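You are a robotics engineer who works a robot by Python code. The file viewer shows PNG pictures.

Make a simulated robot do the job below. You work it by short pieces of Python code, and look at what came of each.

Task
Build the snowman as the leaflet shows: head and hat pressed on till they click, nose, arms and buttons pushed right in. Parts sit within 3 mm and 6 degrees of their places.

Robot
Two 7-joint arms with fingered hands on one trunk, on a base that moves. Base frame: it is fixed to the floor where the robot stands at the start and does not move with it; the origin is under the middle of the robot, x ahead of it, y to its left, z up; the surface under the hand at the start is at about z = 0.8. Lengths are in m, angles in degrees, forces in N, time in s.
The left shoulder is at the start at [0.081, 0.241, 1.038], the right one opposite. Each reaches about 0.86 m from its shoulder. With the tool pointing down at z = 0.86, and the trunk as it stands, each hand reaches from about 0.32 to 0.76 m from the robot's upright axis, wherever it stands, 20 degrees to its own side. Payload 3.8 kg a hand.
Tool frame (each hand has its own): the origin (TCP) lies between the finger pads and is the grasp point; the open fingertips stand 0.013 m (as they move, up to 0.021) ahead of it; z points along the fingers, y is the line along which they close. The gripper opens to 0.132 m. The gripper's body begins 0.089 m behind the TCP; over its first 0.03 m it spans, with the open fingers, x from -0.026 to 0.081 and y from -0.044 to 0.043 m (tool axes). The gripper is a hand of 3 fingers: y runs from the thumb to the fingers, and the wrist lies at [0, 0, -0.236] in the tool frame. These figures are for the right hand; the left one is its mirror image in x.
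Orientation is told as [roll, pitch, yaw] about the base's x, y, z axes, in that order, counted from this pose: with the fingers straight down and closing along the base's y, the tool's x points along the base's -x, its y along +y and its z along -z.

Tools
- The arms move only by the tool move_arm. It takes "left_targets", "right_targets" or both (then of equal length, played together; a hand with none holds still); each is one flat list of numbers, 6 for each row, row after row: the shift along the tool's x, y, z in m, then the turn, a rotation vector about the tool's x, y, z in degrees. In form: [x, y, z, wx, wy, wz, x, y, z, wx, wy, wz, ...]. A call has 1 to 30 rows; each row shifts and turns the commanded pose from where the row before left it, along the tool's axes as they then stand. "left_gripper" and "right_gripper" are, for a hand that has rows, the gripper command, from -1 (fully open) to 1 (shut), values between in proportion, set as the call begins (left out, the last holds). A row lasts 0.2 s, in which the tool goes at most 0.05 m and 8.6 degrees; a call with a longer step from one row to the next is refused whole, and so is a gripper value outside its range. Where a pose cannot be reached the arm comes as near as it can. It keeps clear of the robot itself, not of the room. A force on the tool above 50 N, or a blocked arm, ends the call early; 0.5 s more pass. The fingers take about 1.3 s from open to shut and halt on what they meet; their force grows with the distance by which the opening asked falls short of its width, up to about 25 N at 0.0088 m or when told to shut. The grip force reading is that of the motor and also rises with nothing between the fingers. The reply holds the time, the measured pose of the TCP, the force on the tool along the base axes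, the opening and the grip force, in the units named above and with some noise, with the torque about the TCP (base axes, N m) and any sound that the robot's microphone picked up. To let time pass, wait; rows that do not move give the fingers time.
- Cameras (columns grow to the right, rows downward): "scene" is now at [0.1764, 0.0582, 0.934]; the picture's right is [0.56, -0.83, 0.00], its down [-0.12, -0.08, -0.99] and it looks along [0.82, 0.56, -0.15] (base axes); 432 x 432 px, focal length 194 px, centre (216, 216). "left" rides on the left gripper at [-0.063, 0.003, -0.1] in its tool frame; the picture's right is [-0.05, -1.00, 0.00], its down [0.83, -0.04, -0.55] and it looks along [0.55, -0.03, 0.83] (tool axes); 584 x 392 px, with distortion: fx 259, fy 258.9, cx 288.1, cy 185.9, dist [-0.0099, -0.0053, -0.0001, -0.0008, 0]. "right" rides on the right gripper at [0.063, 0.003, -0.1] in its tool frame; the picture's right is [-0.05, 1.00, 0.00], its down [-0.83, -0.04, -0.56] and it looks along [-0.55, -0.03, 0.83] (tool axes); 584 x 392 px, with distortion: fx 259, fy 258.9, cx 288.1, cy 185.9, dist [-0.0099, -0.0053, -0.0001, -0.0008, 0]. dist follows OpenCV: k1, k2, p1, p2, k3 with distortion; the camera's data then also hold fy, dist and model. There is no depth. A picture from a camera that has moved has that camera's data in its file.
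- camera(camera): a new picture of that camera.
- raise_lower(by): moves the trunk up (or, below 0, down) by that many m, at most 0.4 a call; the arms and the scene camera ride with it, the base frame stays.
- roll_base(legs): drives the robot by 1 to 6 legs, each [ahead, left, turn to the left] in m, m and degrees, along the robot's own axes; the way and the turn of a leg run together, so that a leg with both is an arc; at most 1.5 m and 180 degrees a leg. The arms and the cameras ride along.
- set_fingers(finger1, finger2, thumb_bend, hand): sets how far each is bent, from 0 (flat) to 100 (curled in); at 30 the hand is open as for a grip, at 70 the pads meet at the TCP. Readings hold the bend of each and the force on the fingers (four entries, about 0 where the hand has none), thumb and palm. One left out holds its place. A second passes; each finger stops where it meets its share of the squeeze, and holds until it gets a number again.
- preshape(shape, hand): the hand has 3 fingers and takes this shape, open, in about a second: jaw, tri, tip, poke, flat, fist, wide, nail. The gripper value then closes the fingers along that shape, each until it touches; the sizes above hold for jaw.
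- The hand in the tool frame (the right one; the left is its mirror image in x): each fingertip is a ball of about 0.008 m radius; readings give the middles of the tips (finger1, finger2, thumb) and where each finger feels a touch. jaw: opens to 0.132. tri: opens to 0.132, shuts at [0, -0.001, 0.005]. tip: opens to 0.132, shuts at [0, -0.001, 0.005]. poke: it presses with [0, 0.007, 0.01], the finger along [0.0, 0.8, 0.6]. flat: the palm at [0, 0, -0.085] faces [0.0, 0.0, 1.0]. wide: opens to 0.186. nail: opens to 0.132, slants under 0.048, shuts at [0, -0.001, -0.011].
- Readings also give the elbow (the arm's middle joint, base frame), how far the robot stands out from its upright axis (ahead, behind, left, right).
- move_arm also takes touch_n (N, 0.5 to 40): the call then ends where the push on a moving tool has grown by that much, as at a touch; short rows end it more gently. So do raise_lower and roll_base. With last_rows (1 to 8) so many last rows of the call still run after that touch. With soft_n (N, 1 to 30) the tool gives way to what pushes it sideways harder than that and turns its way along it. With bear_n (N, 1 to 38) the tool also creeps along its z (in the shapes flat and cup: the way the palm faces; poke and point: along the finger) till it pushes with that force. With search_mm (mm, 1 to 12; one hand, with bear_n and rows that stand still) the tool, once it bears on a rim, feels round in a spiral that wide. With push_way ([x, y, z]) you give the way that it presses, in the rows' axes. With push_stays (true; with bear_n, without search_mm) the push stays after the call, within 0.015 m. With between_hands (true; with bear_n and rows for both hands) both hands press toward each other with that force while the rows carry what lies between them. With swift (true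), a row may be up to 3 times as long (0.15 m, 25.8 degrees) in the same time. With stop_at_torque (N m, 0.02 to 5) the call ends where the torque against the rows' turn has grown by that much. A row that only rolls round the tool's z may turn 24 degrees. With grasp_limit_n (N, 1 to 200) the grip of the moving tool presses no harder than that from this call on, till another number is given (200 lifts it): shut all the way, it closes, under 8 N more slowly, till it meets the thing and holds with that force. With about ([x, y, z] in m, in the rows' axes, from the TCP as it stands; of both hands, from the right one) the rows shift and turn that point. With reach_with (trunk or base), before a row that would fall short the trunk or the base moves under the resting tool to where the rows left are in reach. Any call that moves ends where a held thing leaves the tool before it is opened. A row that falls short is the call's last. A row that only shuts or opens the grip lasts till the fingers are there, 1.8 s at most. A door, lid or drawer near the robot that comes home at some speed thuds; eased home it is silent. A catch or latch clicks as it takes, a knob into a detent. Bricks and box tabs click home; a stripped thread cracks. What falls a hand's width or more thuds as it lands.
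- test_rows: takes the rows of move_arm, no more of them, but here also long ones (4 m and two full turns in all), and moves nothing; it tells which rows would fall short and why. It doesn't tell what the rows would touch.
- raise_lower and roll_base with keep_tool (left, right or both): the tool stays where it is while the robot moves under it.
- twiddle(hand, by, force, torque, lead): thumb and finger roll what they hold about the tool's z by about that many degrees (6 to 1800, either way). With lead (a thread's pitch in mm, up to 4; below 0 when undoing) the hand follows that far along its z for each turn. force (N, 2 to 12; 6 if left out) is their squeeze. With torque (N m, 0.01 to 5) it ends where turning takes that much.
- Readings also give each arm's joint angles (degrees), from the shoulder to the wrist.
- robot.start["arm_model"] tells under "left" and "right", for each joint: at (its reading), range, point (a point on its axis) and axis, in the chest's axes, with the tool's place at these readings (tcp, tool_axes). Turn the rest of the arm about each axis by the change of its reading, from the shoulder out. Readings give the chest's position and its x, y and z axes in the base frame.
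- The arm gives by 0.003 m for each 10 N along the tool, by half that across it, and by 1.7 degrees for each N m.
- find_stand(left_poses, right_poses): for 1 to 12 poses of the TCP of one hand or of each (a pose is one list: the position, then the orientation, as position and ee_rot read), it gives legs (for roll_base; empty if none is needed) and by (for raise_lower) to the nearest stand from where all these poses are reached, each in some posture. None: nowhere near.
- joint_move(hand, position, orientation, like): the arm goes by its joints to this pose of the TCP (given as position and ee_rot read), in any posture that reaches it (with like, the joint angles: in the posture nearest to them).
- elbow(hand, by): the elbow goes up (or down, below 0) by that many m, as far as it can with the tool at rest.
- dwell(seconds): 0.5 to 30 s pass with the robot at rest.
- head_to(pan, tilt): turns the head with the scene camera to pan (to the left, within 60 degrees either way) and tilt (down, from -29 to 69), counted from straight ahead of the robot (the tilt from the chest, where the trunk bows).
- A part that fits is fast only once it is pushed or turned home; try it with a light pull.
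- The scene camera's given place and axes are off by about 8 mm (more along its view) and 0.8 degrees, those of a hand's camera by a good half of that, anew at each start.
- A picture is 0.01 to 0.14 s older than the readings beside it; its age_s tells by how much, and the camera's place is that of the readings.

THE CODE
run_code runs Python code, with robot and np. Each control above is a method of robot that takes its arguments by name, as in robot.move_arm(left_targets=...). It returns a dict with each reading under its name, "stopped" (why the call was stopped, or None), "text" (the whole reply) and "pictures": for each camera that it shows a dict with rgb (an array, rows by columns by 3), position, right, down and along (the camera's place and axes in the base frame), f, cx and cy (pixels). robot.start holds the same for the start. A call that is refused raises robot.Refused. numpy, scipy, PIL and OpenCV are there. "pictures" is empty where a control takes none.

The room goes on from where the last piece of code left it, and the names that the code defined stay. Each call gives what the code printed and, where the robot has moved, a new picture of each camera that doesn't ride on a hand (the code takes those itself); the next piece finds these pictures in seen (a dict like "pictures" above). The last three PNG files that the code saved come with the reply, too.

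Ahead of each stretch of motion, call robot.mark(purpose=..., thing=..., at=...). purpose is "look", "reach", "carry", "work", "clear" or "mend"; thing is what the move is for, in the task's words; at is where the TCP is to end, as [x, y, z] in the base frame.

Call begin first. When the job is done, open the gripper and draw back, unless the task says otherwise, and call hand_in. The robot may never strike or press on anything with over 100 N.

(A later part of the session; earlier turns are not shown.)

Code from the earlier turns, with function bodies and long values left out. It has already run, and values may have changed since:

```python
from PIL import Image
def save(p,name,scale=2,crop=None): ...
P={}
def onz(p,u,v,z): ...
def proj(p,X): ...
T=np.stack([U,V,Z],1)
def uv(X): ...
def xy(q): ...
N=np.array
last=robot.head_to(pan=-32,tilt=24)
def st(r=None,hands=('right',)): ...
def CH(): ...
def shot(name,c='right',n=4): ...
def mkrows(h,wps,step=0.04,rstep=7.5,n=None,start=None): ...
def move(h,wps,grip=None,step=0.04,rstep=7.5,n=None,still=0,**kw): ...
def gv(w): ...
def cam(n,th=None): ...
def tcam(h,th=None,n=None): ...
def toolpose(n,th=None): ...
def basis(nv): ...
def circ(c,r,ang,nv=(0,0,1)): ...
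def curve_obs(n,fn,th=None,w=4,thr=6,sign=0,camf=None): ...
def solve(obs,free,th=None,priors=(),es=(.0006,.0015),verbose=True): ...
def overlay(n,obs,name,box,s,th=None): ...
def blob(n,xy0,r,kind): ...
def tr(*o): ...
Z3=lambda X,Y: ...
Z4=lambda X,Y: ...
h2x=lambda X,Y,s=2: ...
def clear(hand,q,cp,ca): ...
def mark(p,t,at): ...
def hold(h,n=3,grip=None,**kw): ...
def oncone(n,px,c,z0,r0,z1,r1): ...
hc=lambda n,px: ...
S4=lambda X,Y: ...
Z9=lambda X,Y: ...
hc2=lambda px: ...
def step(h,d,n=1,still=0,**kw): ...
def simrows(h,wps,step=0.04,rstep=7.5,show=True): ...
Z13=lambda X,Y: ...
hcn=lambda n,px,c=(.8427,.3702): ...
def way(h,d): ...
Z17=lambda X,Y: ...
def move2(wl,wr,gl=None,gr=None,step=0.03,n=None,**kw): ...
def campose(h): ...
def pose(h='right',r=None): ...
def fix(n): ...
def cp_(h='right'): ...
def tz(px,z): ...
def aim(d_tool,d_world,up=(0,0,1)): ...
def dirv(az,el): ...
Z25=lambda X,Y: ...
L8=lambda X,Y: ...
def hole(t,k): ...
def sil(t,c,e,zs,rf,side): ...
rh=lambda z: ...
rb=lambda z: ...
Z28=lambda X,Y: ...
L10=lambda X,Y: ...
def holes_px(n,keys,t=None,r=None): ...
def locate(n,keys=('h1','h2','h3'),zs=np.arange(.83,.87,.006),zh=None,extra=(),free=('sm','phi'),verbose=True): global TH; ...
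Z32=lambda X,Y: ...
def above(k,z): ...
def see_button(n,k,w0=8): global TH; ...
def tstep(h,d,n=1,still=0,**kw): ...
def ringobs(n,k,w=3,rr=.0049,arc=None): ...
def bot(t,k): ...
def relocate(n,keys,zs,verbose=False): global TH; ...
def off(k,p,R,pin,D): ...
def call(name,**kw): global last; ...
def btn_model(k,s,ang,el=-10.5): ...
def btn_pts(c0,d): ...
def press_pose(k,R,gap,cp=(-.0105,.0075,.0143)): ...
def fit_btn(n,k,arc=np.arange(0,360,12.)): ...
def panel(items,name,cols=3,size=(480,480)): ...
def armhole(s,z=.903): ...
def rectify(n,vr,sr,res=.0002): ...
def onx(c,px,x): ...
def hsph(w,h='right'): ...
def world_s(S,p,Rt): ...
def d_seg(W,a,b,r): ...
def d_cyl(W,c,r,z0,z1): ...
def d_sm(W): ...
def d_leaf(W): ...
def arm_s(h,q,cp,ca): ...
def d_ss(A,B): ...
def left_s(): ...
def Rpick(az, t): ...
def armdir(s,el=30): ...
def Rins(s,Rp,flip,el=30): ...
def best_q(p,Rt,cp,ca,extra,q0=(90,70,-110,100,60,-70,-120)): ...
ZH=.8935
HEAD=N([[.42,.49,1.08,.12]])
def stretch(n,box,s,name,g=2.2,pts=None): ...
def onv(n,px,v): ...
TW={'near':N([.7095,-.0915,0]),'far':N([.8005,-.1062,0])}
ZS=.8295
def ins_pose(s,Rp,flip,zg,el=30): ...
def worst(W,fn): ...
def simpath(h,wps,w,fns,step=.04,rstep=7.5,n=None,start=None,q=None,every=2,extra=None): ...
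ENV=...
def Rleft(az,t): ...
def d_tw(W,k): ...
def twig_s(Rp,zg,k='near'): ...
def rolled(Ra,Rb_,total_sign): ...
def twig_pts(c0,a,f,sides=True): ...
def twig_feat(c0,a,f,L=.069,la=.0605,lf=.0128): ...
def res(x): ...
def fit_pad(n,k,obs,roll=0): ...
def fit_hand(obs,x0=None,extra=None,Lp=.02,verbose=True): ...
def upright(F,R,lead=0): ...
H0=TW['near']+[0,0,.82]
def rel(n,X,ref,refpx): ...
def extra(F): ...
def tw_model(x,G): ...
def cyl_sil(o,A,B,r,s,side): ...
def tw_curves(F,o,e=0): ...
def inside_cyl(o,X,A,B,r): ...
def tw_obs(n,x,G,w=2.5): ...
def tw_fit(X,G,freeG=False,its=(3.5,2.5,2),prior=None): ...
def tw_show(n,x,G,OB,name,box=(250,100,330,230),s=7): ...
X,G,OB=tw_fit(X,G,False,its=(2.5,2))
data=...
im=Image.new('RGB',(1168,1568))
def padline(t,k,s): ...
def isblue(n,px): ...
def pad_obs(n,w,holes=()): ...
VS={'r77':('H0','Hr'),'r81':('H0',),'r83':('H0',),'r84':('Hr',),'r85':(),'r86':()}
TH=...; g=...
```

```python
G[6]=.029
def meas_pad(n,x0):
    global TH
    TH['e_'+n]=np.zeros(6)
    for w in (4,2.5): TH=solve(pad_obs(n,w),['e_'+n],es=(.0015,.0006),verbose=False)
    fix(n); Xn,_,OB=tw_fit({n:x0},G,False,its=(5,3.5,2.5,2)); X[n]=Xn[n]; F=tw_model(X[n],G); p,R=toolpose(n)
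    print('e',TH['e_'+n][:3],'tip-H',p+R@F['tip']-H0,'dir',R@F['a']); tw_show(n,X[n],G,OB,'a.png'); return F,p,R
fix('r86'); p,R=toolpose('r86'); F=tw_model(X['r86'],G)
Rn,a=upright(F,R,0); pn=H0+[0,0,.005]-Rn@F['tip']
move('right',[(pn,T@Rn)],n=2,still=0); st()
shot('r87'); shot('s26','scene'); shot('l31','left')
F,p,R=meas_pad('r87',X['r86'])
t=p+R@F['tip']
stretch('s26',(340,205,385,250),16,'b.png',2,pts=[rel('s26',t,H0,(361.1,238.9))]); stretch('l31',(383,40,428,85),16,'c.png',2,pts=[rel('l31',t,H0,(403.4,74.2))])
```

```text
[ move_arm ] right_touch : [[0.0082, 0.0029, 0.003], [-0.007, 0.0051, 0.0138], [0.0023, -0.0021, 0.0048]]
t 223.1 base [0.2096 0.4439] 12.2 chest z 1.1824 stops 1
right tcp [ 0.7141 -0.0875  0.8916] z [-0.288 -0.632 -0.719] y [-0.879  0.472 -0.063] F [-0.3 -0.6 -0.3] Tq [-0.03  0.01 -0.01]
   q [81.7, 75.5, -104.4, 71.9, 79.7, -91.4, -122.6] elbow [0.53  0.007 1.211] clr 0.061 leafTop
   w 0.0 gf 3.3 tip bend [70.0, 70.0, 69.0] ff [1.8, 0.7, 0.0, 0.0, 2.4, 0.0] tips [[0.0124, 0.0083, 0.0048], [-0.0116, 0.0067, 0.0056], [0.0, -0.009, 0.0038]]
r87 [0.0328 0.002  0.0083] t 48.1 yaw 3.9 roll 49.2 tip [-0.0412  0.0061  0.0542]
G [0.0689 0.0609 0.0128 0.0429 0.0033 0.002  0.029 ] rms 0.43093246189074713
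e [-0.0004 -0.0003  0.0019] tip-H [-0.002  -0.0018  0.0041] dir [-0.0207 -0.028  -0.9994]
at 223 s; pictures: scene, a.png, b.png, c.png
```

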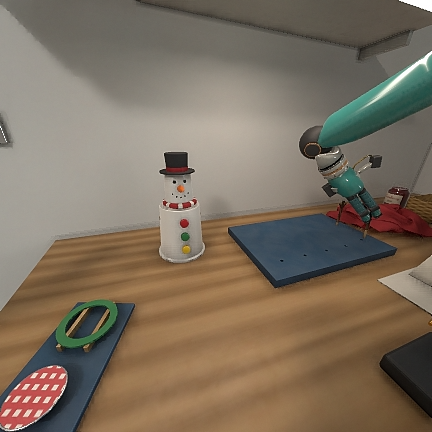

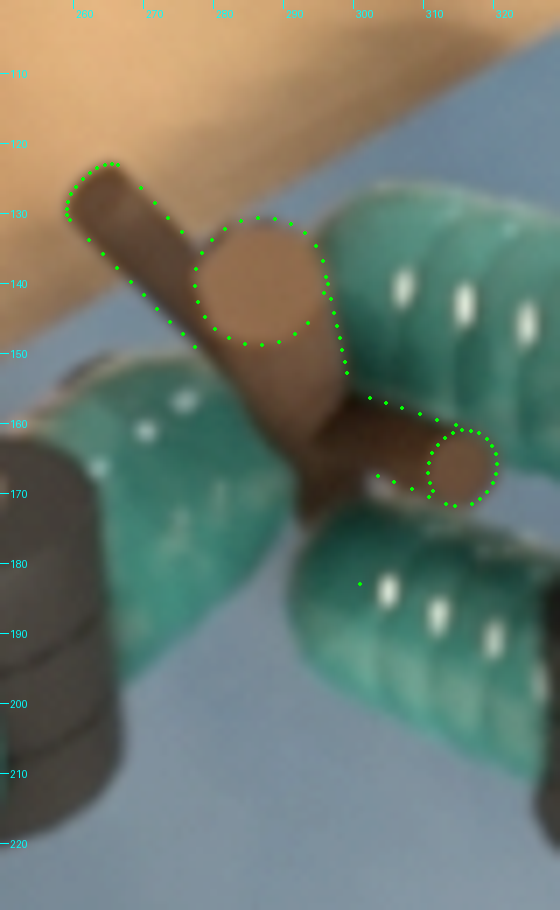

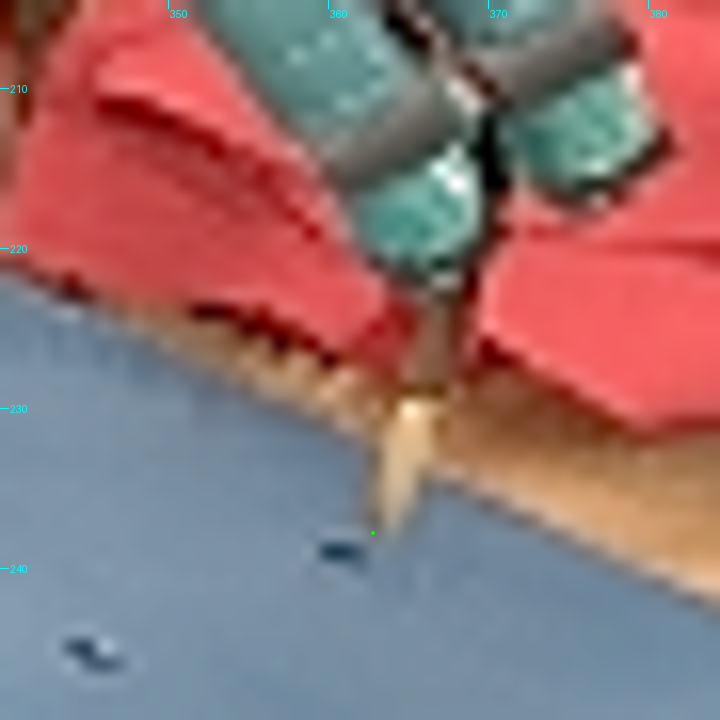

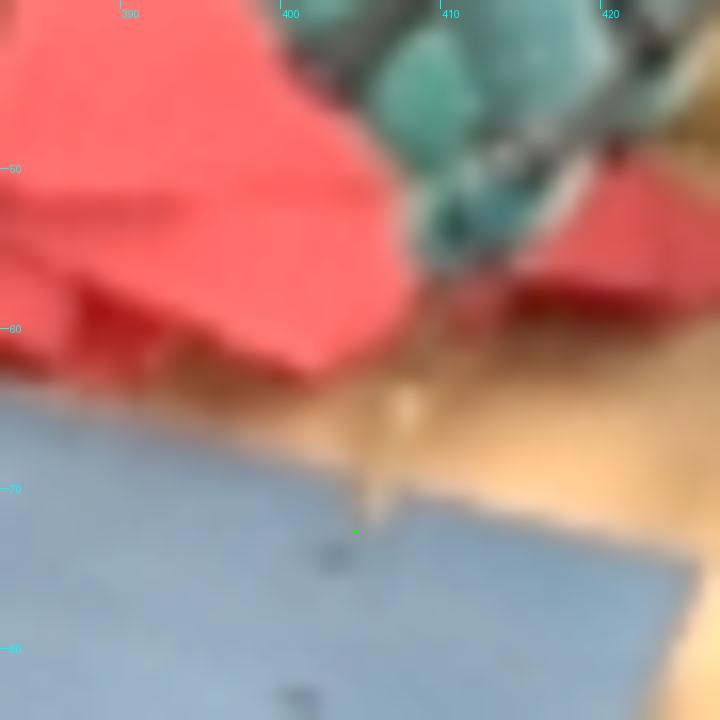

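```python
R=pose('right')[1]
rows=[np.r_[R.T@xy(N([.0033,.003,-.001])),0,0,0]]+[np.r_[R.T@xy(N([0,0,-.003])),0,0,0]]*2+[np.r_[R.T@xy(N([0,0,-.004])),0,0,0]]
r=call('move_arm',right_targets=[float(x) for x in np.ravel(rows)],touch_n=1.2); st()
shot('r88'); shot('s27','scene'); shot('l32','left')
F,p,R=meas_pad('r88',X['r87'])
t=p+R@F['tip']
stretch('s27',(340,205,385,250),16,'b.png',2,pts=[rel('s27',t,H0,(361.1,238.9))]); stretch('l32',(383,40,428,85),16,'c.png',2,pts=[rel('l32',t,H0,(403.4,74.2))])
```

```text
[ move_arm ] right_touch : [[0.008, 0.0023, 0.0031], [-0.0064, 0.0059, 0.014], [0.0023, -0.0016, 0.0046]]
t 224.3 base [0.2096 0.4439] 12.2 chest z 1.1824 stops 1
right tcp [ 0.7169 -0.0852  0.8803] z [-0.289 -0.635 -0.716] y [-0.879  0.472 -0.064] F [-0.6  0.5  0. ] Tq [0.02 0.01 0.02]
   q [80.4, 73.8, -104.1, 70.1, 79.7, -90.6, -122.5] elbow [0.535 0.009 1.205] clr 0.056 leafTop
   w 0.0 gf 3.1 tip bend [70.0, 70.0, 69.0] ff [1.9, 0.7, 0.0, 0.0, 2.5, 0.0] tips [[0.0124, 0.0083, 0.0048], [-0.0116, 0.0067, 0.0056], [0.0, -0.009, 0.0038]]
r88 [0.0326 0.0019 0.0086] t 48.4 yaw 3.6 roll 49.4 tip [-0.0408  0.0058  0.0546]
G [0.0689 0.0609 0.0128 0.0429 0.0033 0.002  0.029 ] rms 0.42363344999942515
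e [-0.0009  0.001  -0.0007] tip-H [ 0.0005 -0.0007 -0.0073] dir [-0.0209 -0.0393 -0.9991]
at 224 s; pictures: scene, a.png, b.png, c.png
```

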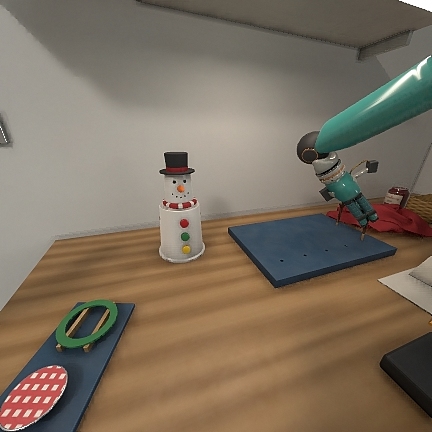

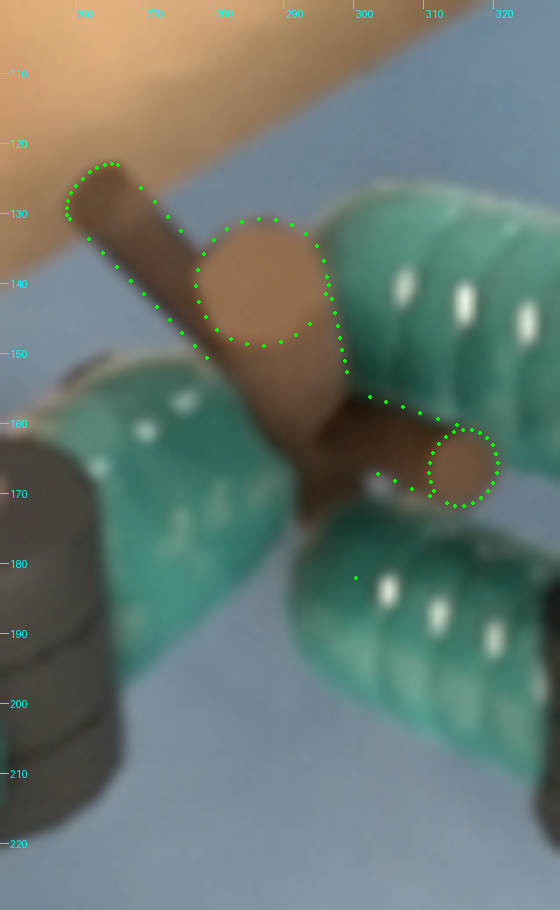

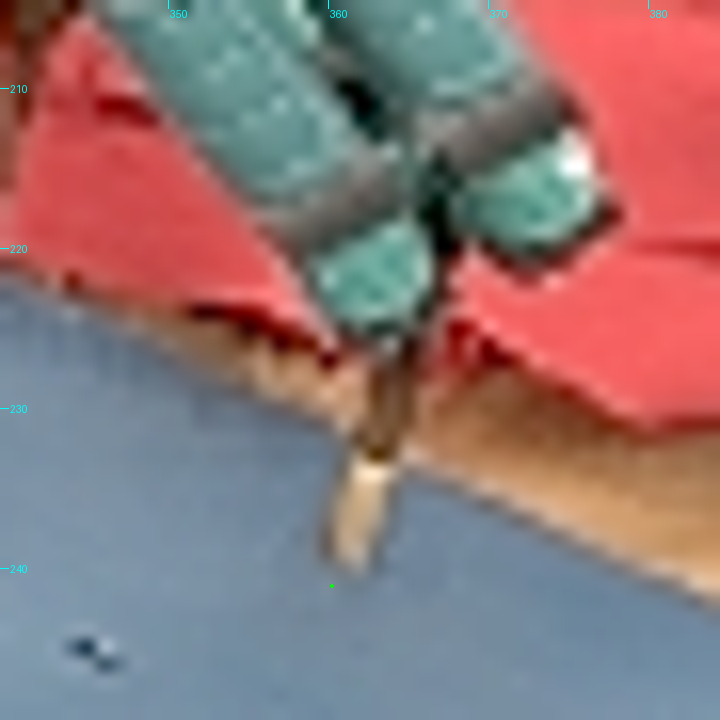

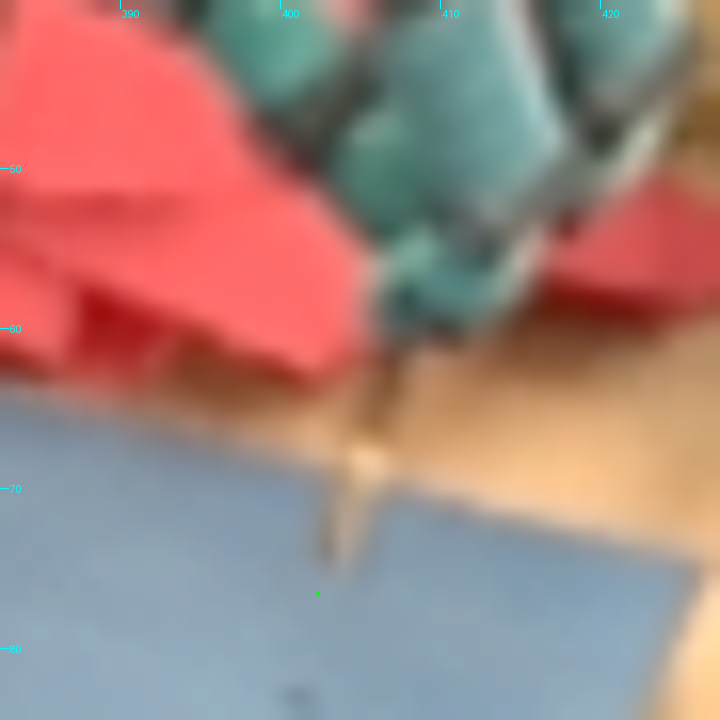

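```python
def Rins2(s,az,t,el=30):
    """tool axes at the side hole: az 0 = from the front, >0 = more from above; t = slant of the stick"""
    a=armdir(s,el); n=np.cross(a,[0,0,1.]); n/=np.linalg.norm(n); n*=np.sign(n[0]); dn=np.cross(a,n); dn*=-np.sign(dn[2])
    w=n*np.cos(np.radians(az))+dn*np.sin(np.radians(az)); t=np.radians(t)
    z=a*np.sin(t)+w*np.cos(t); x=-a*np.cos(t)+w*np.sin(t); return np.stack([x,np.cross(z,x),z],1)
cp,ca=CH(); LS=left_s()
for s in (1,-1):
  for t in (8,14):
    for az in (0,15,30,45,60):
        Ri=Rins2(s,az,t); out=[]
        for short in (0,.008):
            pp=armhole(s,ZH)-armdir(s)*(.0285+short)-Ri[:,2]*.005; W=world_s(hsph(.012),pp,Ri); out.append(worst(W,d_sm)[0])
        b=best_q(pp,Ri,cp,ca,(lambda A:min(d_ss(A,HEAD),d_sm(A))),q0=(90,40,-110,100,20,-80,-60*s-60))
        print(s,t,az,'z',Ri[:,2].round(2),out,'table %.3f'%((W[:,2]-W[:,3]).min()-.8),'left %.2f'%d_ss(W,LS),b)
for az in (-118,-110,-100,-90):
    Rt=Rpick(az,10); pp=TW['near']+[0,0,.858]-Rt[:,2]*.005; W=world_s(hsph(.028),pp,Rt)
    print(az,'pad %.3f tw %.3f sm %.3f'%((W[:,2]-W[:,3]).min()-.82,d_tw(W,'far'),d_sm(W)),best_q(pp,Rt,cp,ca,lambda A:9))
```

```text
1 8 0 z [ 0.99 -0.14 -0.07] [('f22', -0.0058), ('f22', 0.0011)] table 0.062 left 0.13 (np.float64(0.035), 0, array([ 104.,   11., -141.,   86.,   32.,  -90., -172.]))
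1 8 15 z [ 0.96 -0.02 -0.29] [('f22', -0.0084), ('f22', -0.0005)] table 0.073 left 0.14 (np.float64(0.042), 0, array([ 112.,   17., -143.,   96.,   29.,  -74., -172.]))
1 8 30 z [ 0.86  0.11 -0.5 ] [('f22', -0.0088), ('f22', -0.0008)] table 0.087 left 0.16 (np.float64(0.064), 0, array([ 120.,   22., -147.,  101.,   26.,  -54., -172.]))
1 8 45 z [ 0.71  0.21 -0.68] [('f26', -0.0102), ('f26', -0.0034)] table 0.094 left 0.18 None
1 8 60 z [ 0.5   0.3  -0.81] [('f28', -0.0139), ('f29', -0.0099)] table 0.097 left 0.20 None
1 14 0 z [ 0.96 -0.23 -0.12] [('f22', -0.0043), ('f22', 0.0027)] table 0.064 left 0.11 (np.float64(0.023), 0, array([ 108.,    6., -144.,   83.,   43.,  -85., -172.]))
1 14 15 z [ 0.93 -0.11 -0.34] [('f22', -0.0068), ('f22', 0.0011)] table 0.076 left 0.12 (np.float64(0.032), 0, array([ 117.,   11., -146.,   93.,   42.,  -69., -172.]))
1 14 30 z [ 0.84  0.01 -0.54] [('f22', -0.0072), ('f22', 0.0007)] table 0.089 left 0.14 None
1 14 45 z [ 0.69  0.12 -0.72] [('f22', -0.0069), ('f22', 0.001)] table 0.094 left 0.17 None
1 14 60 z [ 0.49  0.2  -0.85] [('f29', -0.0086), ('f29', -0.0029)] table 0.097 left 0.19 None
-1 8 0 z [ 0.99  0.1  -0.07] [('th3', 0.0055), ('th2', 0.013)] table 0.059 left 0.33 (np.float64(0.082), 12, array([  91.,   50., -135.,  107.,  -18.,  -88.,  -59.]))
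-1 8 15 z [ 0.96 -0.03 -0.29] [('th3', 0.0037), ('th3', 0.0116)] table 0.072 left 0.29 (np.float64(0.109), 12, array([ 100.,   50., -135.,  111.,    2.,  -80.,  -61.]))
-1 8 30 z [ 0.85 -0.15 -0.5 ] [('th3', 0.0032), ('th6', 0.0103)] table 0.080 left 0.26 (np.float64(0.108), 12, array([ 109.,   49., -135.,  110.,   24.,  -69.,  -66.]))
-1 8 45 z [ 0.69 -0.25 -0.68] [('th6', -0.0004), ('th6', 0.0065)] table 0.088 left 0.24 (np.float64(0.094), 12, array([ 115.,   46., -135.,  104.,   49.,  -58.,  -79.]))
-1 8 60 z [ 0.49 -0.32 -0.81] [('palm1', -0.013), ('palm1', -0.0073)] table 0.091 left 0.25 (np.float64(0.071), 12, array([ 117.,   43., -135.,   92.,   78.,  -53.,  -99.]))
-1 14 0 z [ 0.98  0.19 -0.12] [('th2', 0.0067), ('th2', 0.0142)] table 0.062 left 0.35 (np.float64(0.079), 12, array([  92.,   55., -135.,  109.,  -24.,  -81.,  -59.]))
-1 14 15 z [ 0.94  0.06 -0.34] [('th2', 0.0052), ('th2', 0.013)] table 0.075 left 0.31 (np.float64(0.107), 12, array([ 101.,   55., -135.,  113.,   -3.,  -72.,  -62.]))
-1 14 30 z [ 0.84 -0.05 -0.54] [('th2', 0.0047), ('th2', 0.0126)] table 0.082 left 0.28 (np.float64(0.117), 12, array([ 109.,   54., -135.,  112.,   19.,  -62.,  -68.]))
-1 14 45 z [ 0.68 -0.15 -0.72] [('th6', 0.004), ('th6', 0.011)] table 0.090 left 0.27 (np.float64(0.104), 12, array([ 115.,   51., -135.,  105.,   46.,  -51.,  -80.]))
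-1 14 60 z [ 0.48 -0.22 -0.85] [('palm1', -0.005), ('palm1', 0.0014)] table 0.092 left 0.27 (np.float64(0.078), 12, array([ 117.,   47., -135.,   94.,   78.,  -47., -102.]))
-118 pad 0.009 tw 0.022 sm 0.158 (np.float64(0.055), 12, array([  72.,   39., -135.,   27.,   90., -101., -135.]))
-110 pad 0.009 tw 0.030 sm 0.149 (np.float64(0.055), 12, array([  78.,   46., -135.,   49.,   83.,  -98., -124.]))
-100 pad 0.009 tw 0.040 sm 0.151 (np.float64(0.055), 12, array([  82.,   51., -135.,   65.,   73.,  -96., -116.]))
-90 pad 0.009 tw 0.049 sm 0.167 (np.float64(0.055), 12, array([  83.,   55., -135.,   78.,   62.,  -95., -110.]))
at 224 s; pictures: none, as the robot has not moved
```

```python
step('right',[0,.0003,-.009],n=3,touch_n=1.5)
hold('right',1,grip=gv(.032),grasp_limit_n=6); st()
shot('r89'); x0=X['r88'].copy()
F,p,R=meas_pad('r89',x0); f=R@F['f']; print('fork az',np.degrees(np.arctan2(f[1],f[0])),'shoulder',p+R@F['sh'],'top',p+R@F['top'])
```

```text
[ move_arm ] right_touch : [[0.0084, 0.0031, 0.0035], [-0.0072, 0.0054, 0.014], [0.0025, -0.0012, 0.0058]]
   [ move_arm ] left_mean force : [-0.14  0.15 -0.04]
   [ move_arm ] right_mean force : [-0.03  0.1  -0.1 ]
t 226.7 base [0.2096 0.4439] 12.2 chest z 1.1824 stops 1
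right tcp [ 0.7173 -0.0853  0.8717] z [-0.291 -0.632 -0.718] y [-0.878  0.475 -0.063] F [-0.2  0.3 -0.3] Tq [-0.01 -0.02  0.  ]
   q [79.4, 73.1, -104.1, 69.4, 79.6, -89.8, -122.3] elbow [0.536 0.012 1.197] clr 0.051 leafTop
   w 0.0317 gf 0.1 tip bend [60.0, 60.0, 60.0] ff [0.1, 0.0, 0.0, 0.1, 0.0, 0.0] tips [[0.0122, 0.0239, 0.0062], [-0.012, 0.024, 0.0058], [0.0002, -0.0245, 0.0045]]
r89 [ 0.0436 -0.0015  0.0152] t 49.6 yaw 1.3 roll 40.9 tip [-0.047   0.0001  0.0704]
G [0.0689 0.0609 0.0128 0.0429 0.0033 0.002  0.029 ] rms 0.90409800689416
e [ 0.0005 -0.0001  0.0013] tip-H [ 0.0031 -0.0099 -0.031 ] dir [ 0.0061 -0.0752 -0.9972]
fork az 102.44557530457155 shoulder [ 0.7124 -0.0993  0.8179] top [ 0.712  -0.0941  0.8866]
at 227 s; pictures: scene, a.png
```

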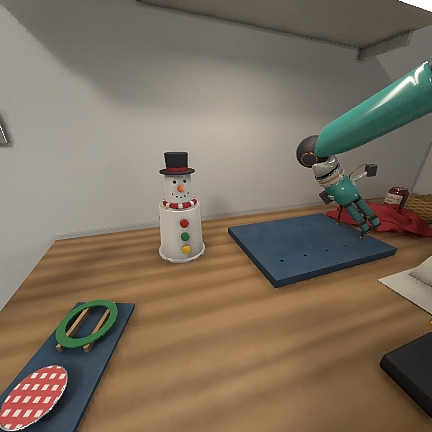

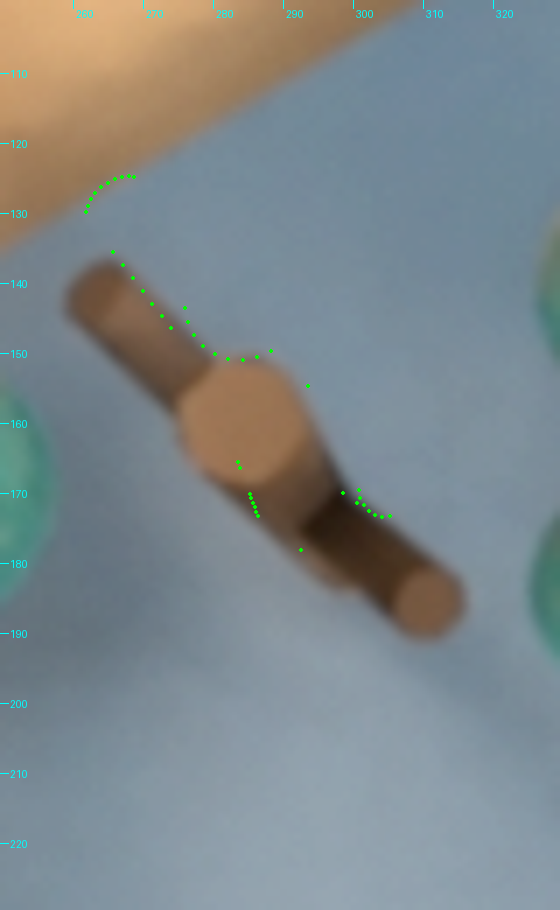

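```python
x0=fit_hand({'top':(284.2,159.3),'p':(311,185.6),'m':(264.5,142.5)},x0=N([.034,0,.003,.9,0,.85,.029]),Lp=.029)[1][:6]
def fit_stand(n,x0,k='near'):
    global TH
    TH['e_'+n]=np.zeros(6)
    for w in (4,2.5): TH=solve(pad_obs(n,w),['e_'+n],es=(.0015,.0006),verbose=False)
    fix(n); p,R=toolpose(n); H=TW[k]+[0,0,.82]
    def pr(F,x):
        sh=p+R@F['sh']; a=R@F['a']; b=sh+a*((.812-sh[2])/a[2]); return np.r_[(b-H)[:2]/.0008,(sh[2]-ZS)/.0015]
    Xn,_,OB=tw_fit({n:x0},G,False,its=(5,3.5,2.5,2),prior={n:pr}); X[n]=Xn[n]; F=tw_model(X[n],G)
    f=R@F['f']; print('e',TH['e_'+n][:3],'fork az %.1f'%np.degrees(np.arctan2(f[1],f[0])),'shoulder',p+R@F['sh'],'dir',R@F['a']); tw_show(n,X[n],G,OB,'a.png'); return F,p,R
F,p,R=fit_stand('r89',x0)
```

```text
x [0.0397 0.002  0.0024] t 53.1 yaw 7.7 roll 44.4 pin 0.029 res 5.75 tip [-0.0409  0.0112  0.0569]
r89 [0.0394 0.0007 0.0017] t 52.4 yaw 4.9 roll 44.0 tip [-0.0416  0.0066  0.0558]
G [0.0689 0.0609 0.0128 0.0429 0.0033 0.002  0.029 ] rms 0.40801086048756063
e [ 0.0005 -0.0001  0.0013] fork az 105.4 shoulder [ 0.7112 -0.0899  0.8316] dir [-0.0729 -0.0876 -0.9935]
at 227 s; pictures: a.png
```

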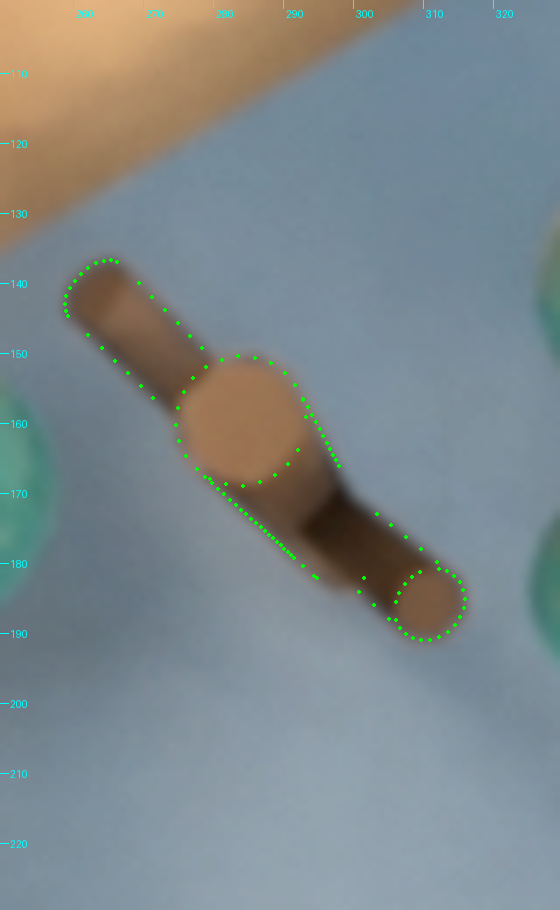

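```python
sh=p+R@F['sh']; sh=sh+(R@F['a'])*(sh[2]-.830); aw=R@F['a']; fw=R@F['f']
def Rgrasp(aw,az,t):
    w=dirv(az,0); w=w-aw*(w@aw); w/=np.linalg.norm(w); t=np.radians(t)
    z=aw*np.sin(t)+w*np.cos(t); x=-aw*np.cos(t)+w*np.sin(t); return np.stack([x,np.cross(z,x),z],1)
def ins_from(F,s,el=30,short=0):
    a=armdir(s,el); up=N([0,0,1.])-a*a[2]; up/=np.linalg.norm(up)
    A=np.stack([a,up,np.cross(a,up)],1); B=np.stack([F['a'],F['f'],np.cross(F['a'],F['f'])],1); Ri=A@B.T
    return armhole(s,ZH)-a*short-Ri@F['sh'],Ri
for az,t,d in [(-112,14,.040),(-112,12,.040),(-112,16,.040),(-115,14,.038)]:
    Rg=Rgrasp(aw,az,t); gp=sh-aw*d-Rg[:,2]*.004
    Fp=dict(sh=Rg.T@(sh-gp),a=Rg.T@aw,f=Rg.T@fw); pi_,Ri=ins_from(Fp,1)
    W=world_s(hsph(.03),gp,Rg)
    print(az,t,d,'z',Rg[:,2].round(2),'pad %.3f far %.3f'%((W[:,2]-W[:,3]).min()-.82,d_tw(W,'far')),'ins z',Ri[:,2].round(2),worst(world_s(hsph(.003),pi_,Ri),d_sm),worst(world_s(hsph(.018),pi_,Ri),d_sm))
Rg=Rgrasp(aw,-112,14); gp=sh-aw*.040-Rg[:,2]*.004
def d_tws(W): return min(d_seg(W,sh,sh-aw*.0689,.0033),*[d_seg(W,sh-aw*.043,sh-aw*.0609+s*fw*.0128,.002) for s in (1,-1)])
s1,q1,WR=simpath('right',[(gp,T@Rg)],.0317,dict(ENV,near=d_tws,far=lambda W:d_tw(W,'far')),every=1)
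```

```text
-112 14 0.04 z [-0.38 -0.92 -0.14] pad 0.016 far 0.024 ins z [ 0.59  0.16 -0.79] [('f26', 0.0046), ('f28', 0.0048), ('f27', 0.0049)] [('f26', 0.0032), ('f27', 0.0033), ('f28', 0.0034)]
-112 12 0.04 z [-0.38 -0.92 -0.1 ] pad 0.012 far 0.025 ins z [ 0.6   0.2  -0.78] [('f27', 0.0029), ('f26', 0.0031), ('f28', 0.0038)] [('f27', 0.0013), ('f26', 0.0017), ('f28', 0.0023)]
-112 16 0.04 z [-0.37 -0.91 -0.17] pad 0.020 far 0.023 ins z [ 0.58  0.13 -0.8 ] [('f22', 0.0055), ('f23', 0.0058), ('f26', 0.0061)] [('f26', 0.0047), ('f28', 0.0048), ('f27', 0.0053)]
-115 14 0.038 z [-0.42 -0.9  -0.13] pad 0.014 far 0.022 ins z [ 0.63  0.15 -0.76] [('f22', 0.003), ('f26', 0.003), ('f23', 0.0031)] [('f26', 0.0012), ('f27', 0.0028), ('f22', 0.003)]
  0 [ 0.715 -0.085  0.872] [  79.   69. -106.   67.   78.  -93. -122.] e0 sm 0.208 leaf 0.051 gun 0.182 shelf 0.199 pad 0.029 head 0.191 near 0.011 far 0.016
  1 [ 0.715 -0.085  0.872] [  79.   65. -108.   63.   76.  -97. -123.] e0 sm 0.192 leaf 0.048 gun 0.173 shelf 0.206 pad 0.029 head 0.184 near 0.011 far 0.016
  2 [ 0.715 -0.084  0.871] [  78.   61. -111.   59.   74. -100. -124.] e0 sm 0.176 leaf 0.047 gun 0.163 shelf 0.217 pad 0.029 head 0.178 near 0.011 far 0.016
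  3 [ 0.715 -0.084  0.871] [  76.   56. -113.   55.   72. -102. -125.] e0 sm 0.161 leaf 0.048 gun 0.151 shelf 0.230 pad 0.029 head 0.171 near 0.011 far 0.018
  4 [ 0.715 -0.083  0.871] [  75.   51. -115.   49.   71. -105. -128.] e0 sm 0.150 leaf 0.053 gun 0.137 shelf 0.246 pad 0.028 head 0.164 near 0.011 far 0.020
  5 [ 0.715 -0.083  0.87 ] [  72.   47. -118.   43.   69. -107. -131.] e0 sm 0.143 leaf 0.061 gun 0.119 shelf 0.265 pad 0.016 head 0.156 near 0.011 far 0.023
min {'sm': 0.143, 'leaf': 0.047, 'gun': 0.119, 'shelf': 0.199, 'pad': 0.016, 'head': 0.156, 'near': 0.011, 'far': 0.016} 6 rows
at 227 s; pictures: none, as the robot has not moved
```

```python
Rg=Rgrasp(aw,-112,15); gp=sh-aw*.040-Rg[:,2]*.0038
mark('mend','first twig arm',gp)
move('right',[(gp,T@Rg)],still=1); st()
shot('r90'); x0=N([.040,0,.004,*np.radians([15,0,37])])
F,p,R=fit_stand('r90',x0); tw_show('r90',X['r90'],G,{'r90':tw_obs('r90',X['r90'],G)},'a.png',(240,80,340,260),5)
```

```text
t 228.4 base [0.2096 0.4439] 12.2 chest z 1.1824 stops 1
right tcp [ 0.7188 -0.0818  0.8703] z [-0.374 -0.915 -0.15 ] y [-0.927  0.373  0.036] F [-0.6 -0.4  0.7] Tq [-0.01 -0.02  0.  ]
   q [72.3, 46.6, -116.3, 42.0, 68.1, -106.7, -131.4] elbow [0.58  0.114 1.098] clr 0.061 leafTop
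   w 0.0317 gf 0.2 tip bend [60.0, 60.0, 60.0] ff [0.0, 0.1, 0.1, 0.0, 0.0, 0.0] tips [[0.0122, 0.0239, 0.0062], [-0.012, 0.024, 0.0058], [0.0002, -0.0245, 0.0045]]
r90 [0.0391 0.0006 0.0049] t 15.1 yaw -0.0 roll 37.6 tip [-0.0658  0.0006  0.0226]
G [0.0689 0.0609 0.0128 0.0429 0.0033 0.002  0.029 ] rms 0.38406112713033025
e [ 0.      0.0002 -0.0002] fork az 105.9 shoulder [ 0.7118 -0.0899  0.8303] dir [-0.0744 -0.0894 -0.9933]
at 228 s; pictures: scene, a.png
```

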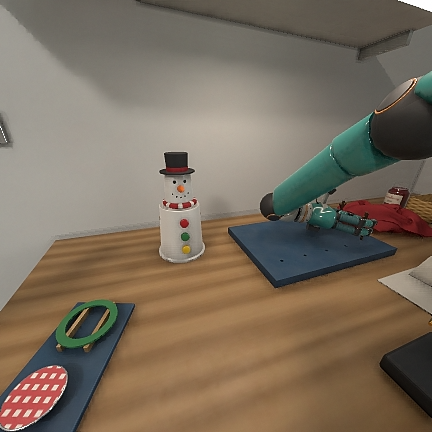

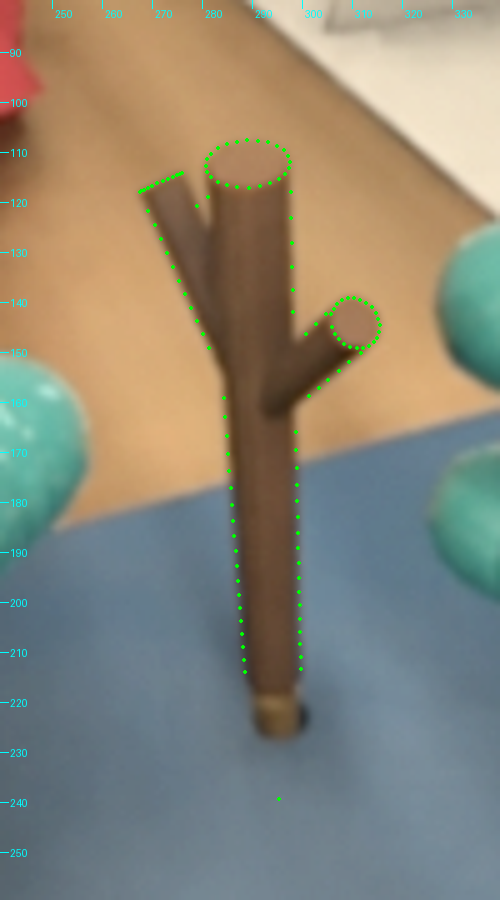

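```python
tstep('right',[0,.0004,.0014],still=4,grip=1,grasp_limit_n=6)
for i in range(4):
    if last['right_grip_force']>5: break
    hold('right',2)
st()
def inhand(n,x0,box=(240,80,340,260),s=5,name='a.png'):
    shot(n); Xn,_,OB=tw_fit({n:N(x0)},G,False,its=(5,3.5,2.5,2)); X[n]=Xn[n]; tw_show(n,X[n],G,OB,name,box,s); return tw_model(X[n],G)
F=inhand('r91',X['r90'])
```

```text
[ move_arm ] left_mean force : [-0.01 -0.08 -0.22]
   [ move_arm ] right_mean force : [-0.35  0.13  0.13]
   [ move_arm ] right_touch : [[0.0113, 0.0026, 0.0043], [-0.0108, 0.0035, 0.0068], [-0.0001, -0.0045, 0.005]]
   [ move_arm ] left_mean force : [-0.19 -0.04 -0.35]
   [ move_arm ] right_mean force : [-0.41  0.15 -0.12]
   [ move_arm ] right_touch : [[0.0109, 0.0025, 0.003], [-0.0114, 0.0032, 0.0065], [-0.0001, -0.0042, 0.0043]]
t 230.5 base [0.2096 0.4439] 12.2 chest z 1.1824 stops 1
right tcp [ 0.7172 -0.0817  0.8708] z [-0.374 -0.915 -0.152] y [-0.927  0.373  0.037] F [-0.9  0.1  0.2] Tq [-0.03  0.01 -0.01]
   q [72.2, 46.7, -116.3, 42.0, 68.1, -106.5, -131.4] elbow [0.578 0.112 1.095] clr 0.06 leafTop
   w 0.0022 gf 5.7 tip bend [70.0, 69.0, 69.0] ff [2.3, 3.8, 0.1, 0.0, 5.5, 0.0] tips [[0.0122, 0.008, 0.0054], [-0.0124, 0.009, 0.0064], [0.0001, -0.0114, 0.0042]]
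r91 [ 0.0379 -0.0001  0.0041] t 15.4 yaw 0.6 roll 39.1 tip [-0.0645  0.0007  0.0218]
G [0.0689 0.0609 0.0128 0.0429 0.0033 0.002  0.029 ] rms 0.32923783795148337
at 231 s; pictures: scene, a.png
```

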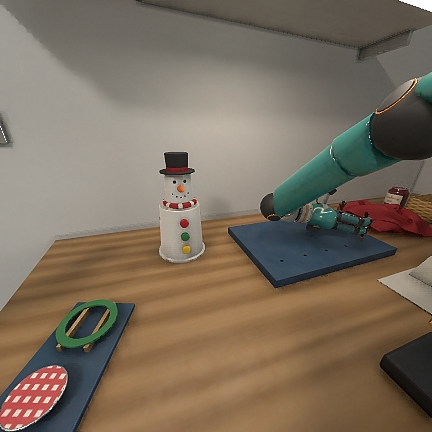

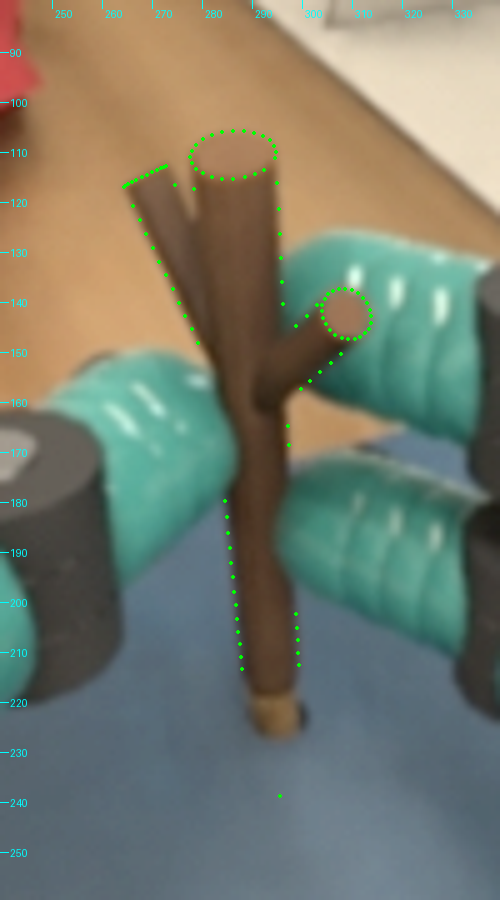

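```python
mark('carry','first twig arm',ins_from(F,1)[0])
step('right',-aw*.026,n=4,still=1); st()
F=inhand('r92',X['r91'])
```

```text
[ move_arm ] right_touch : [[0.0108, 0.0036, 0.0028], [-0.0104, 0.0029, 0.0059], [0.0003, -0.0039, 0.0045]]
t 231.7 base [0.2096 0.4439] 12.2 chest z 1.1824 stops 1
right tcp [ 0.7198 -0.0794  0.8947] z [-0.374 -0.914 -0.154] y [-0.927  0.373  0.036] F [-0.1  0.1 -0.3] Tq [0.01 0.03 0.01]
   q [75.5, 50.5, -116.0, 48.7, 67.7, -109.1, -130.3] elbow [0.583 0.105 1.12 ] clr 0.059 leafTop
   w 0.0027 gf 5.8 tip bend [70.0, 70.0, 69.0] ff [2.4, 2.8, 0.1, 0.1, 5.4, 0.1] tips [[0.0122, 0.008, 0.0054], [-0.0124, 0.009, 0.0064], [0.0001, -0.0114, 0.0042]]
r92 [ 0.0379 -0.0001  0.004 ] t 17.7 yaw -0.6 roll 39.0 tip [-0.0637 -0.0008  0.0243]
G [0.0689 0.0609 0.0128 0.0429 0.0033 0.002  0.029 ] rms 0.33308979536612177
at 232 s; pictures: scene, a.png
```

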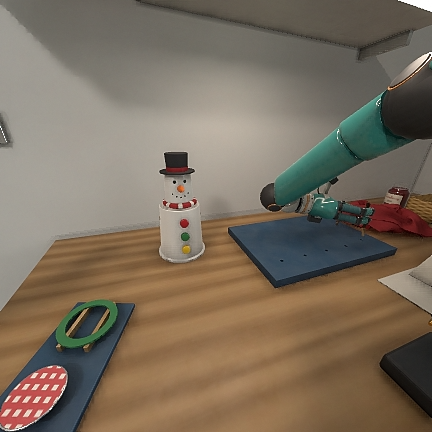

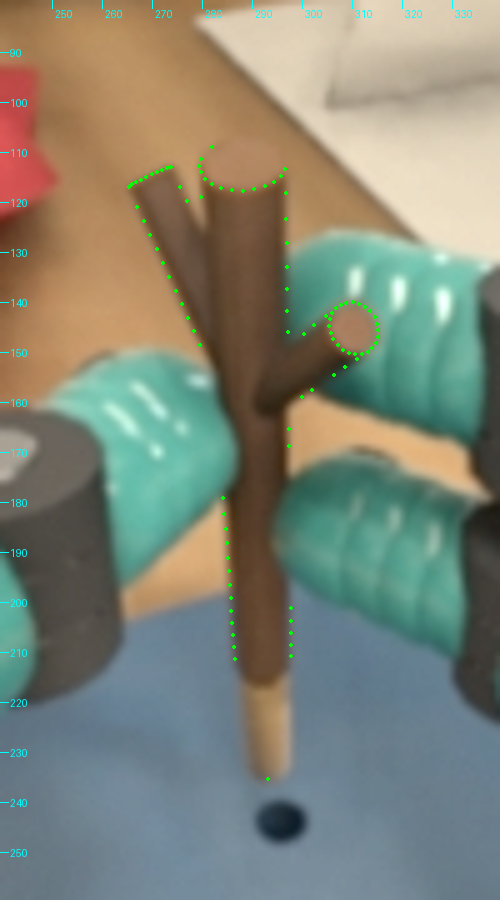

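```python
call('dwell',seconds=1.5); st()
F=inhand('r93',X['r92'])
```

```text
[ dwell ] left_mean force : [0.14 0.11 0.14]
   [ dwell ] right_mean force : [0.11 0.18 0.03]
   [ dwell ] right_touch : [[0.0113, 0.0031, 0.0036], [-0.0106, 0.0025, 0.0074], [-0.0004, -0.0038, 0.0038]]
t 233.2 base [0.2096 0.4439] 12.2 chest z 1.1824 stops 1
right tcp [ 0.7197 -0.0794  0.8944] z [-0.374 -0.915 -0.15 ] y [-0.927  0.373  0.036] F [-0.7 -0.1 -0.3] Tq [0.02 0.01 0.  ]
   q [75.5, 50.4, -116.0, 48.6, 67.7, -109.1, -130.3] elbow [0.586 0.104 1.123] clr 0.06 leafTop
   w 0.0027 gf 6.4 tip bend [70.0, 70.0, 69.0] ff [2.3, 2.8, 0.0, 0.0, 5.4, 0.1] tips [[0.0122, 0.008, 0.0054], [-0.0124, 0.009, 0.0064], [0.0001, -0.0114, 0.0042]]
r93 [ 0.0379 -0.0001  0.004 ] t 17.6 yaw -0.6 roll 39.0 tip [-0.0637 -0.0008  0.0242]
G [0.0689 0.0609 0.0128 0.0429 0.0033 0.002  0.029 ] rms 0.32071218113374445
at 233 s; pictures: scene, a.png
```

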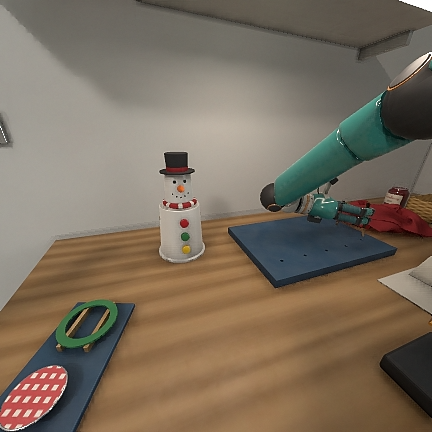

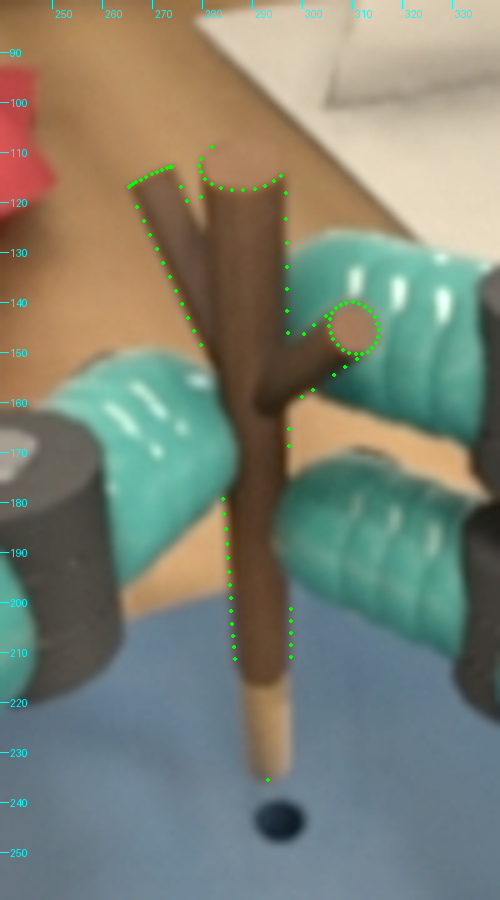

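```python
c=tcam('right'); an=np.arange(0,360,20.)
print([ (L,proj(c,circ(F['sh']+F['a']*L,r,an,F['a']))[:,1].max().round(1)) for L,r in [(0,.0033),(.001,.0033),(.002,.0033),(.024,.003),(.026,.003),(.026,.002),(.028,.002)]])
G[6]=.026; F=tw_model(X['r93'],G)
pI,RIn=ins_from(F,1); a1=armdir(1); pre1=pI-a1*.047
p,R=pose('right'); p=uv(p); R=T.T@R
f,ro,an_=rolled(R,RIn,1); print(ro,an_,RIn[:,2])
def tw_s(F): return N([np.r_[F['top']+F['a']*s,.0035] for s in np.arange(0,.097,.008)]+[np.r_[F[k],.0025] for k in 'pm'])
wc=[([.715,-.04,.935],T@f(.13,.04)),([.705,.07,.96],T@f(.42,.27)),([.695,.19,.97],T@f(.68,.52)),([.695,.32,.97],T@f(.88,.78)),([.73,.455,.965],T@f(1,.95)),([.795,.505,.955],T@RIn),(pre1,T@RIn)]
LS=left_s()
s3,q3,WC=simpath('right',wc,.005,dict(ENV,far=lambda W:d_tw(W,'far'),left=lambda W:d_ss(W,LS)),extra=tw_s(F),rstep=8.4)
simpath('right',[(pI,T@RIn)],.003,dict(sm=d_sm),start=s3,q=q3,step=.012,every=1)
```

```text
[(0, np.float64(216.7)), (0.001, np.float64(217.6)), (0.002, np.float64(218.5)), (0.024, np.float64(235.9)), (0.026, np.float64(237.4)), (0.026, np.float64(236.0)), (0.028, np.float64(237.4))]
209.9296143216839 100.92446076323607 [ 0.6043  0.0927 -0.7913]
  1 [ 0.715 -0.038  0.936] [  85.   64. -111.   79.   68. -111. -112.] e0 sm 0.121 leaf 0.079 gun 0.191 shelf 0.189 pad 0.047 head 0.183 far 0.088 left 0.429
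  3 [ 0.712 -0.004  0.947] [  88.   69. -106.   88.   70. -111.  -95.] e0 sm 0.117 leaf 0.091 gun 0.185 shelf 0.174 pad 0.063 head 0.190 far 0.104 left 0.403
  5 [0.709 0.027 0.954] [  89.   73. -101.   98.   70. -109.  -78.] e0 sm 0.127 leaf 0.100 gun 0.181 shelf 0.170 pad 0.079 head 0.195 far 0.129 left 0.382
  7 [0.706 0.058 0.959] [  90.   75.  -98.  107.   68. -106.  -60.] e0 sm 0.143 leaf 0.105 gun 0.173 shelf 0.174 pad 0.097 head 0.199 far 0.159 left 0.363
  9 [0.703 0.091 0.963] [  90.   77.  -94.  112.   69. -104.  -44.] e0 sm 0.159 leaf 0.112 gun 0.156 shelf 0.175 pad 0.114 head 0.190 far 0.190 left 0.351
  11 [0.7   0.124 0.966] [  89.   78.  -90.  117.   70. -101.  -27.] e0 sm 0.169 leaf 0.117 gun 0.143 shelf 0.177 pad 0.126 head 0.173 far 0.220 left 0.344
  13 [0.697 0.158 0.969] [ 89.  78. -87. 122.  69. -98.  -9.] e0 sm 0.154 leaf 0.120 gun 0.130 shelf 0.182 pad 0.127 head 0.151 far 0.249 left 0.335
  15 [0.695 0.193 0.97 ] [ 87.  77. -84. 127.  65. -96.   9.] e0 sm 0.130 leaf 0.118 gun 0.126 shelf 0.188 pad 0.128 head 0.124 far 0.277 left 0.323
  17 [0.693 0.227 0.97 ] [ 86.  76. -80. 129.  65. -94.  26.] e0 sm 0.111 leaf 0.116 gun 0.143 shelf 0.188 pad 0.130 head 0.113 far 0.299 left 0.315
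  19 [0.691 0.262 0.97 ] [ 84.  73. -77. 130.  63. -92.  44.] e0 sm 0.093 leaf 0.109 gun 0.158 shelf 0.191 pad 0.129 head 0.096 far 0.322 left 0.280
  21 [0.693 0.301 0.97 ] [ 82.  69. -75. 131.  59. -92.  62.] e0 sm 0.071 leaf 0.097 gun 0.162 shelf 0.194 pad 0.130 head 0.074 far 0.351 left 0.238
  23 [0.7   0.348 0.97 ] [ 81.  63. -72. 129.  54. -92.  79.] e0 sm 0.051 leaf 0.087 gun 0.185 shelf 0.196 pad 0.132 head 0.053 far 0.358 left 0.191
  25 [0.714 0.409 0.968] [ 79.  54. -69. 123.  50. -91.  94.] e0 sm 0.042 leaf 0.090 gun 0.169 shelf 0.200 pad 0.124 head 0.034 far 0.349 left 0.140
  27 [0.741 0.472 0.964] [ 79.  44. -67. 113.  44. -90. 105.] e0 sm 0.055 leaf 0.116 gun 0.154 shelf 0.207 pad 0.109 head 0.031 far 0.354 left 0.100
  29 [0.807 0.502 0.951] [ 80.  37. -67.  95.  43. -82. 103.] e0 sm 0.035 leaf 0.145 gun 0.148 shelf 0.191 pad 0.092 head 0.086 far 0.370 left 0.108
  30 [0.845 0.489 0.939] [ 79.  38. -67.  87.  44. -76.  98.] e0 sm 0.014 leaf 0.141 gun 0.146 shelf 0.187 pad 0.079 head 0.118 far 0.366 left 0.136
min {'sm': 0.014, 'leaf': 0.068, 'gun': 0.126, 'shelf': 0.17, 'pad': 0.031, 'head': 0.027, 'far': 0.062, 'left': 0.1} 31 rows
  0 [0.844 0.479 0.933] [ 78.  39. -67.  89.  43. -76.  98.] e0 sm 0.032
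  1 [0.844 0.468 0.927] [ 77.  40. -67.  90.  43. -75.  98.] e0 sm 0.022
  2 [0.844 0.458 0.921] [ 76.  42. -67.  91.  42. -74.  98.] e0 sm 0.015
  3 [0.844 0.448 0.915] [ 75.  43. -67.  92.  42. -74.  98.] e0 sm 0.004
min {'sm': 0.004} 4 rows
at 233 s; pictures: none, as the robot has not moved
```

```python
wc1=wc[:-2]+[([.805,.508,.955],T@RIn)]
print(len(mkrows('right',wc1,.04,8.4)))
move('right',wc1,rstep=8.4); st()
F=inhand('r94',X['r93'],name='b.png'); save(P['r94'],'a.png',2)
shot('l33','left'); save(P['l33'],'c.png',4,(150,0,400,200))
```

```text
30
   [ move_arm ] right_touch : [[0.0117, 0.003, 0.002], [-0.0106, 0.0028, 0.0067], [0.0, -0.0036, 0.0042]]
t 239.7 base [0.2096 0.4439] 12.2 chest z 1.1823 stops 1
right tcp [0.8079 0.5098 0.9589] z [ 0.606  0.087 -0.791] y [ 0.767 -0.329  0.552] F [ 0.3 -0.3 -0.2] Tq [ 0.02 -0.03 -0.04]
   q [84.9, 37.6, -72.3, 93.0, 47.1, -79.6, 106.3] elbow [0.606 0.194 1.16 ] clr 0.162 leafTop
   w 0.0027 gf 5.8 tip bend [70.0, 70.0, 69.0] ff [2.4, 2.7, 0.1, 0.1, 5.2, 0.0] tips [[0.0122, 0.008, 0.0054], [-0.0124, 0.009, 0.0064], [0.0001, -0.0114, 0.0042]]
r94 [0.0381 0.0001 0.0039] t 18.6 yaw -1.0 roll 39.0 tip [-0.0608 -0.001   0.0244]
G [0.0689 0.0609 0.0128 0.0429 0.0033 0.002  0.026 ] rms 0.44646142530877203
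at 240 s; pictures: scene, b.png, a.png, c.png
```

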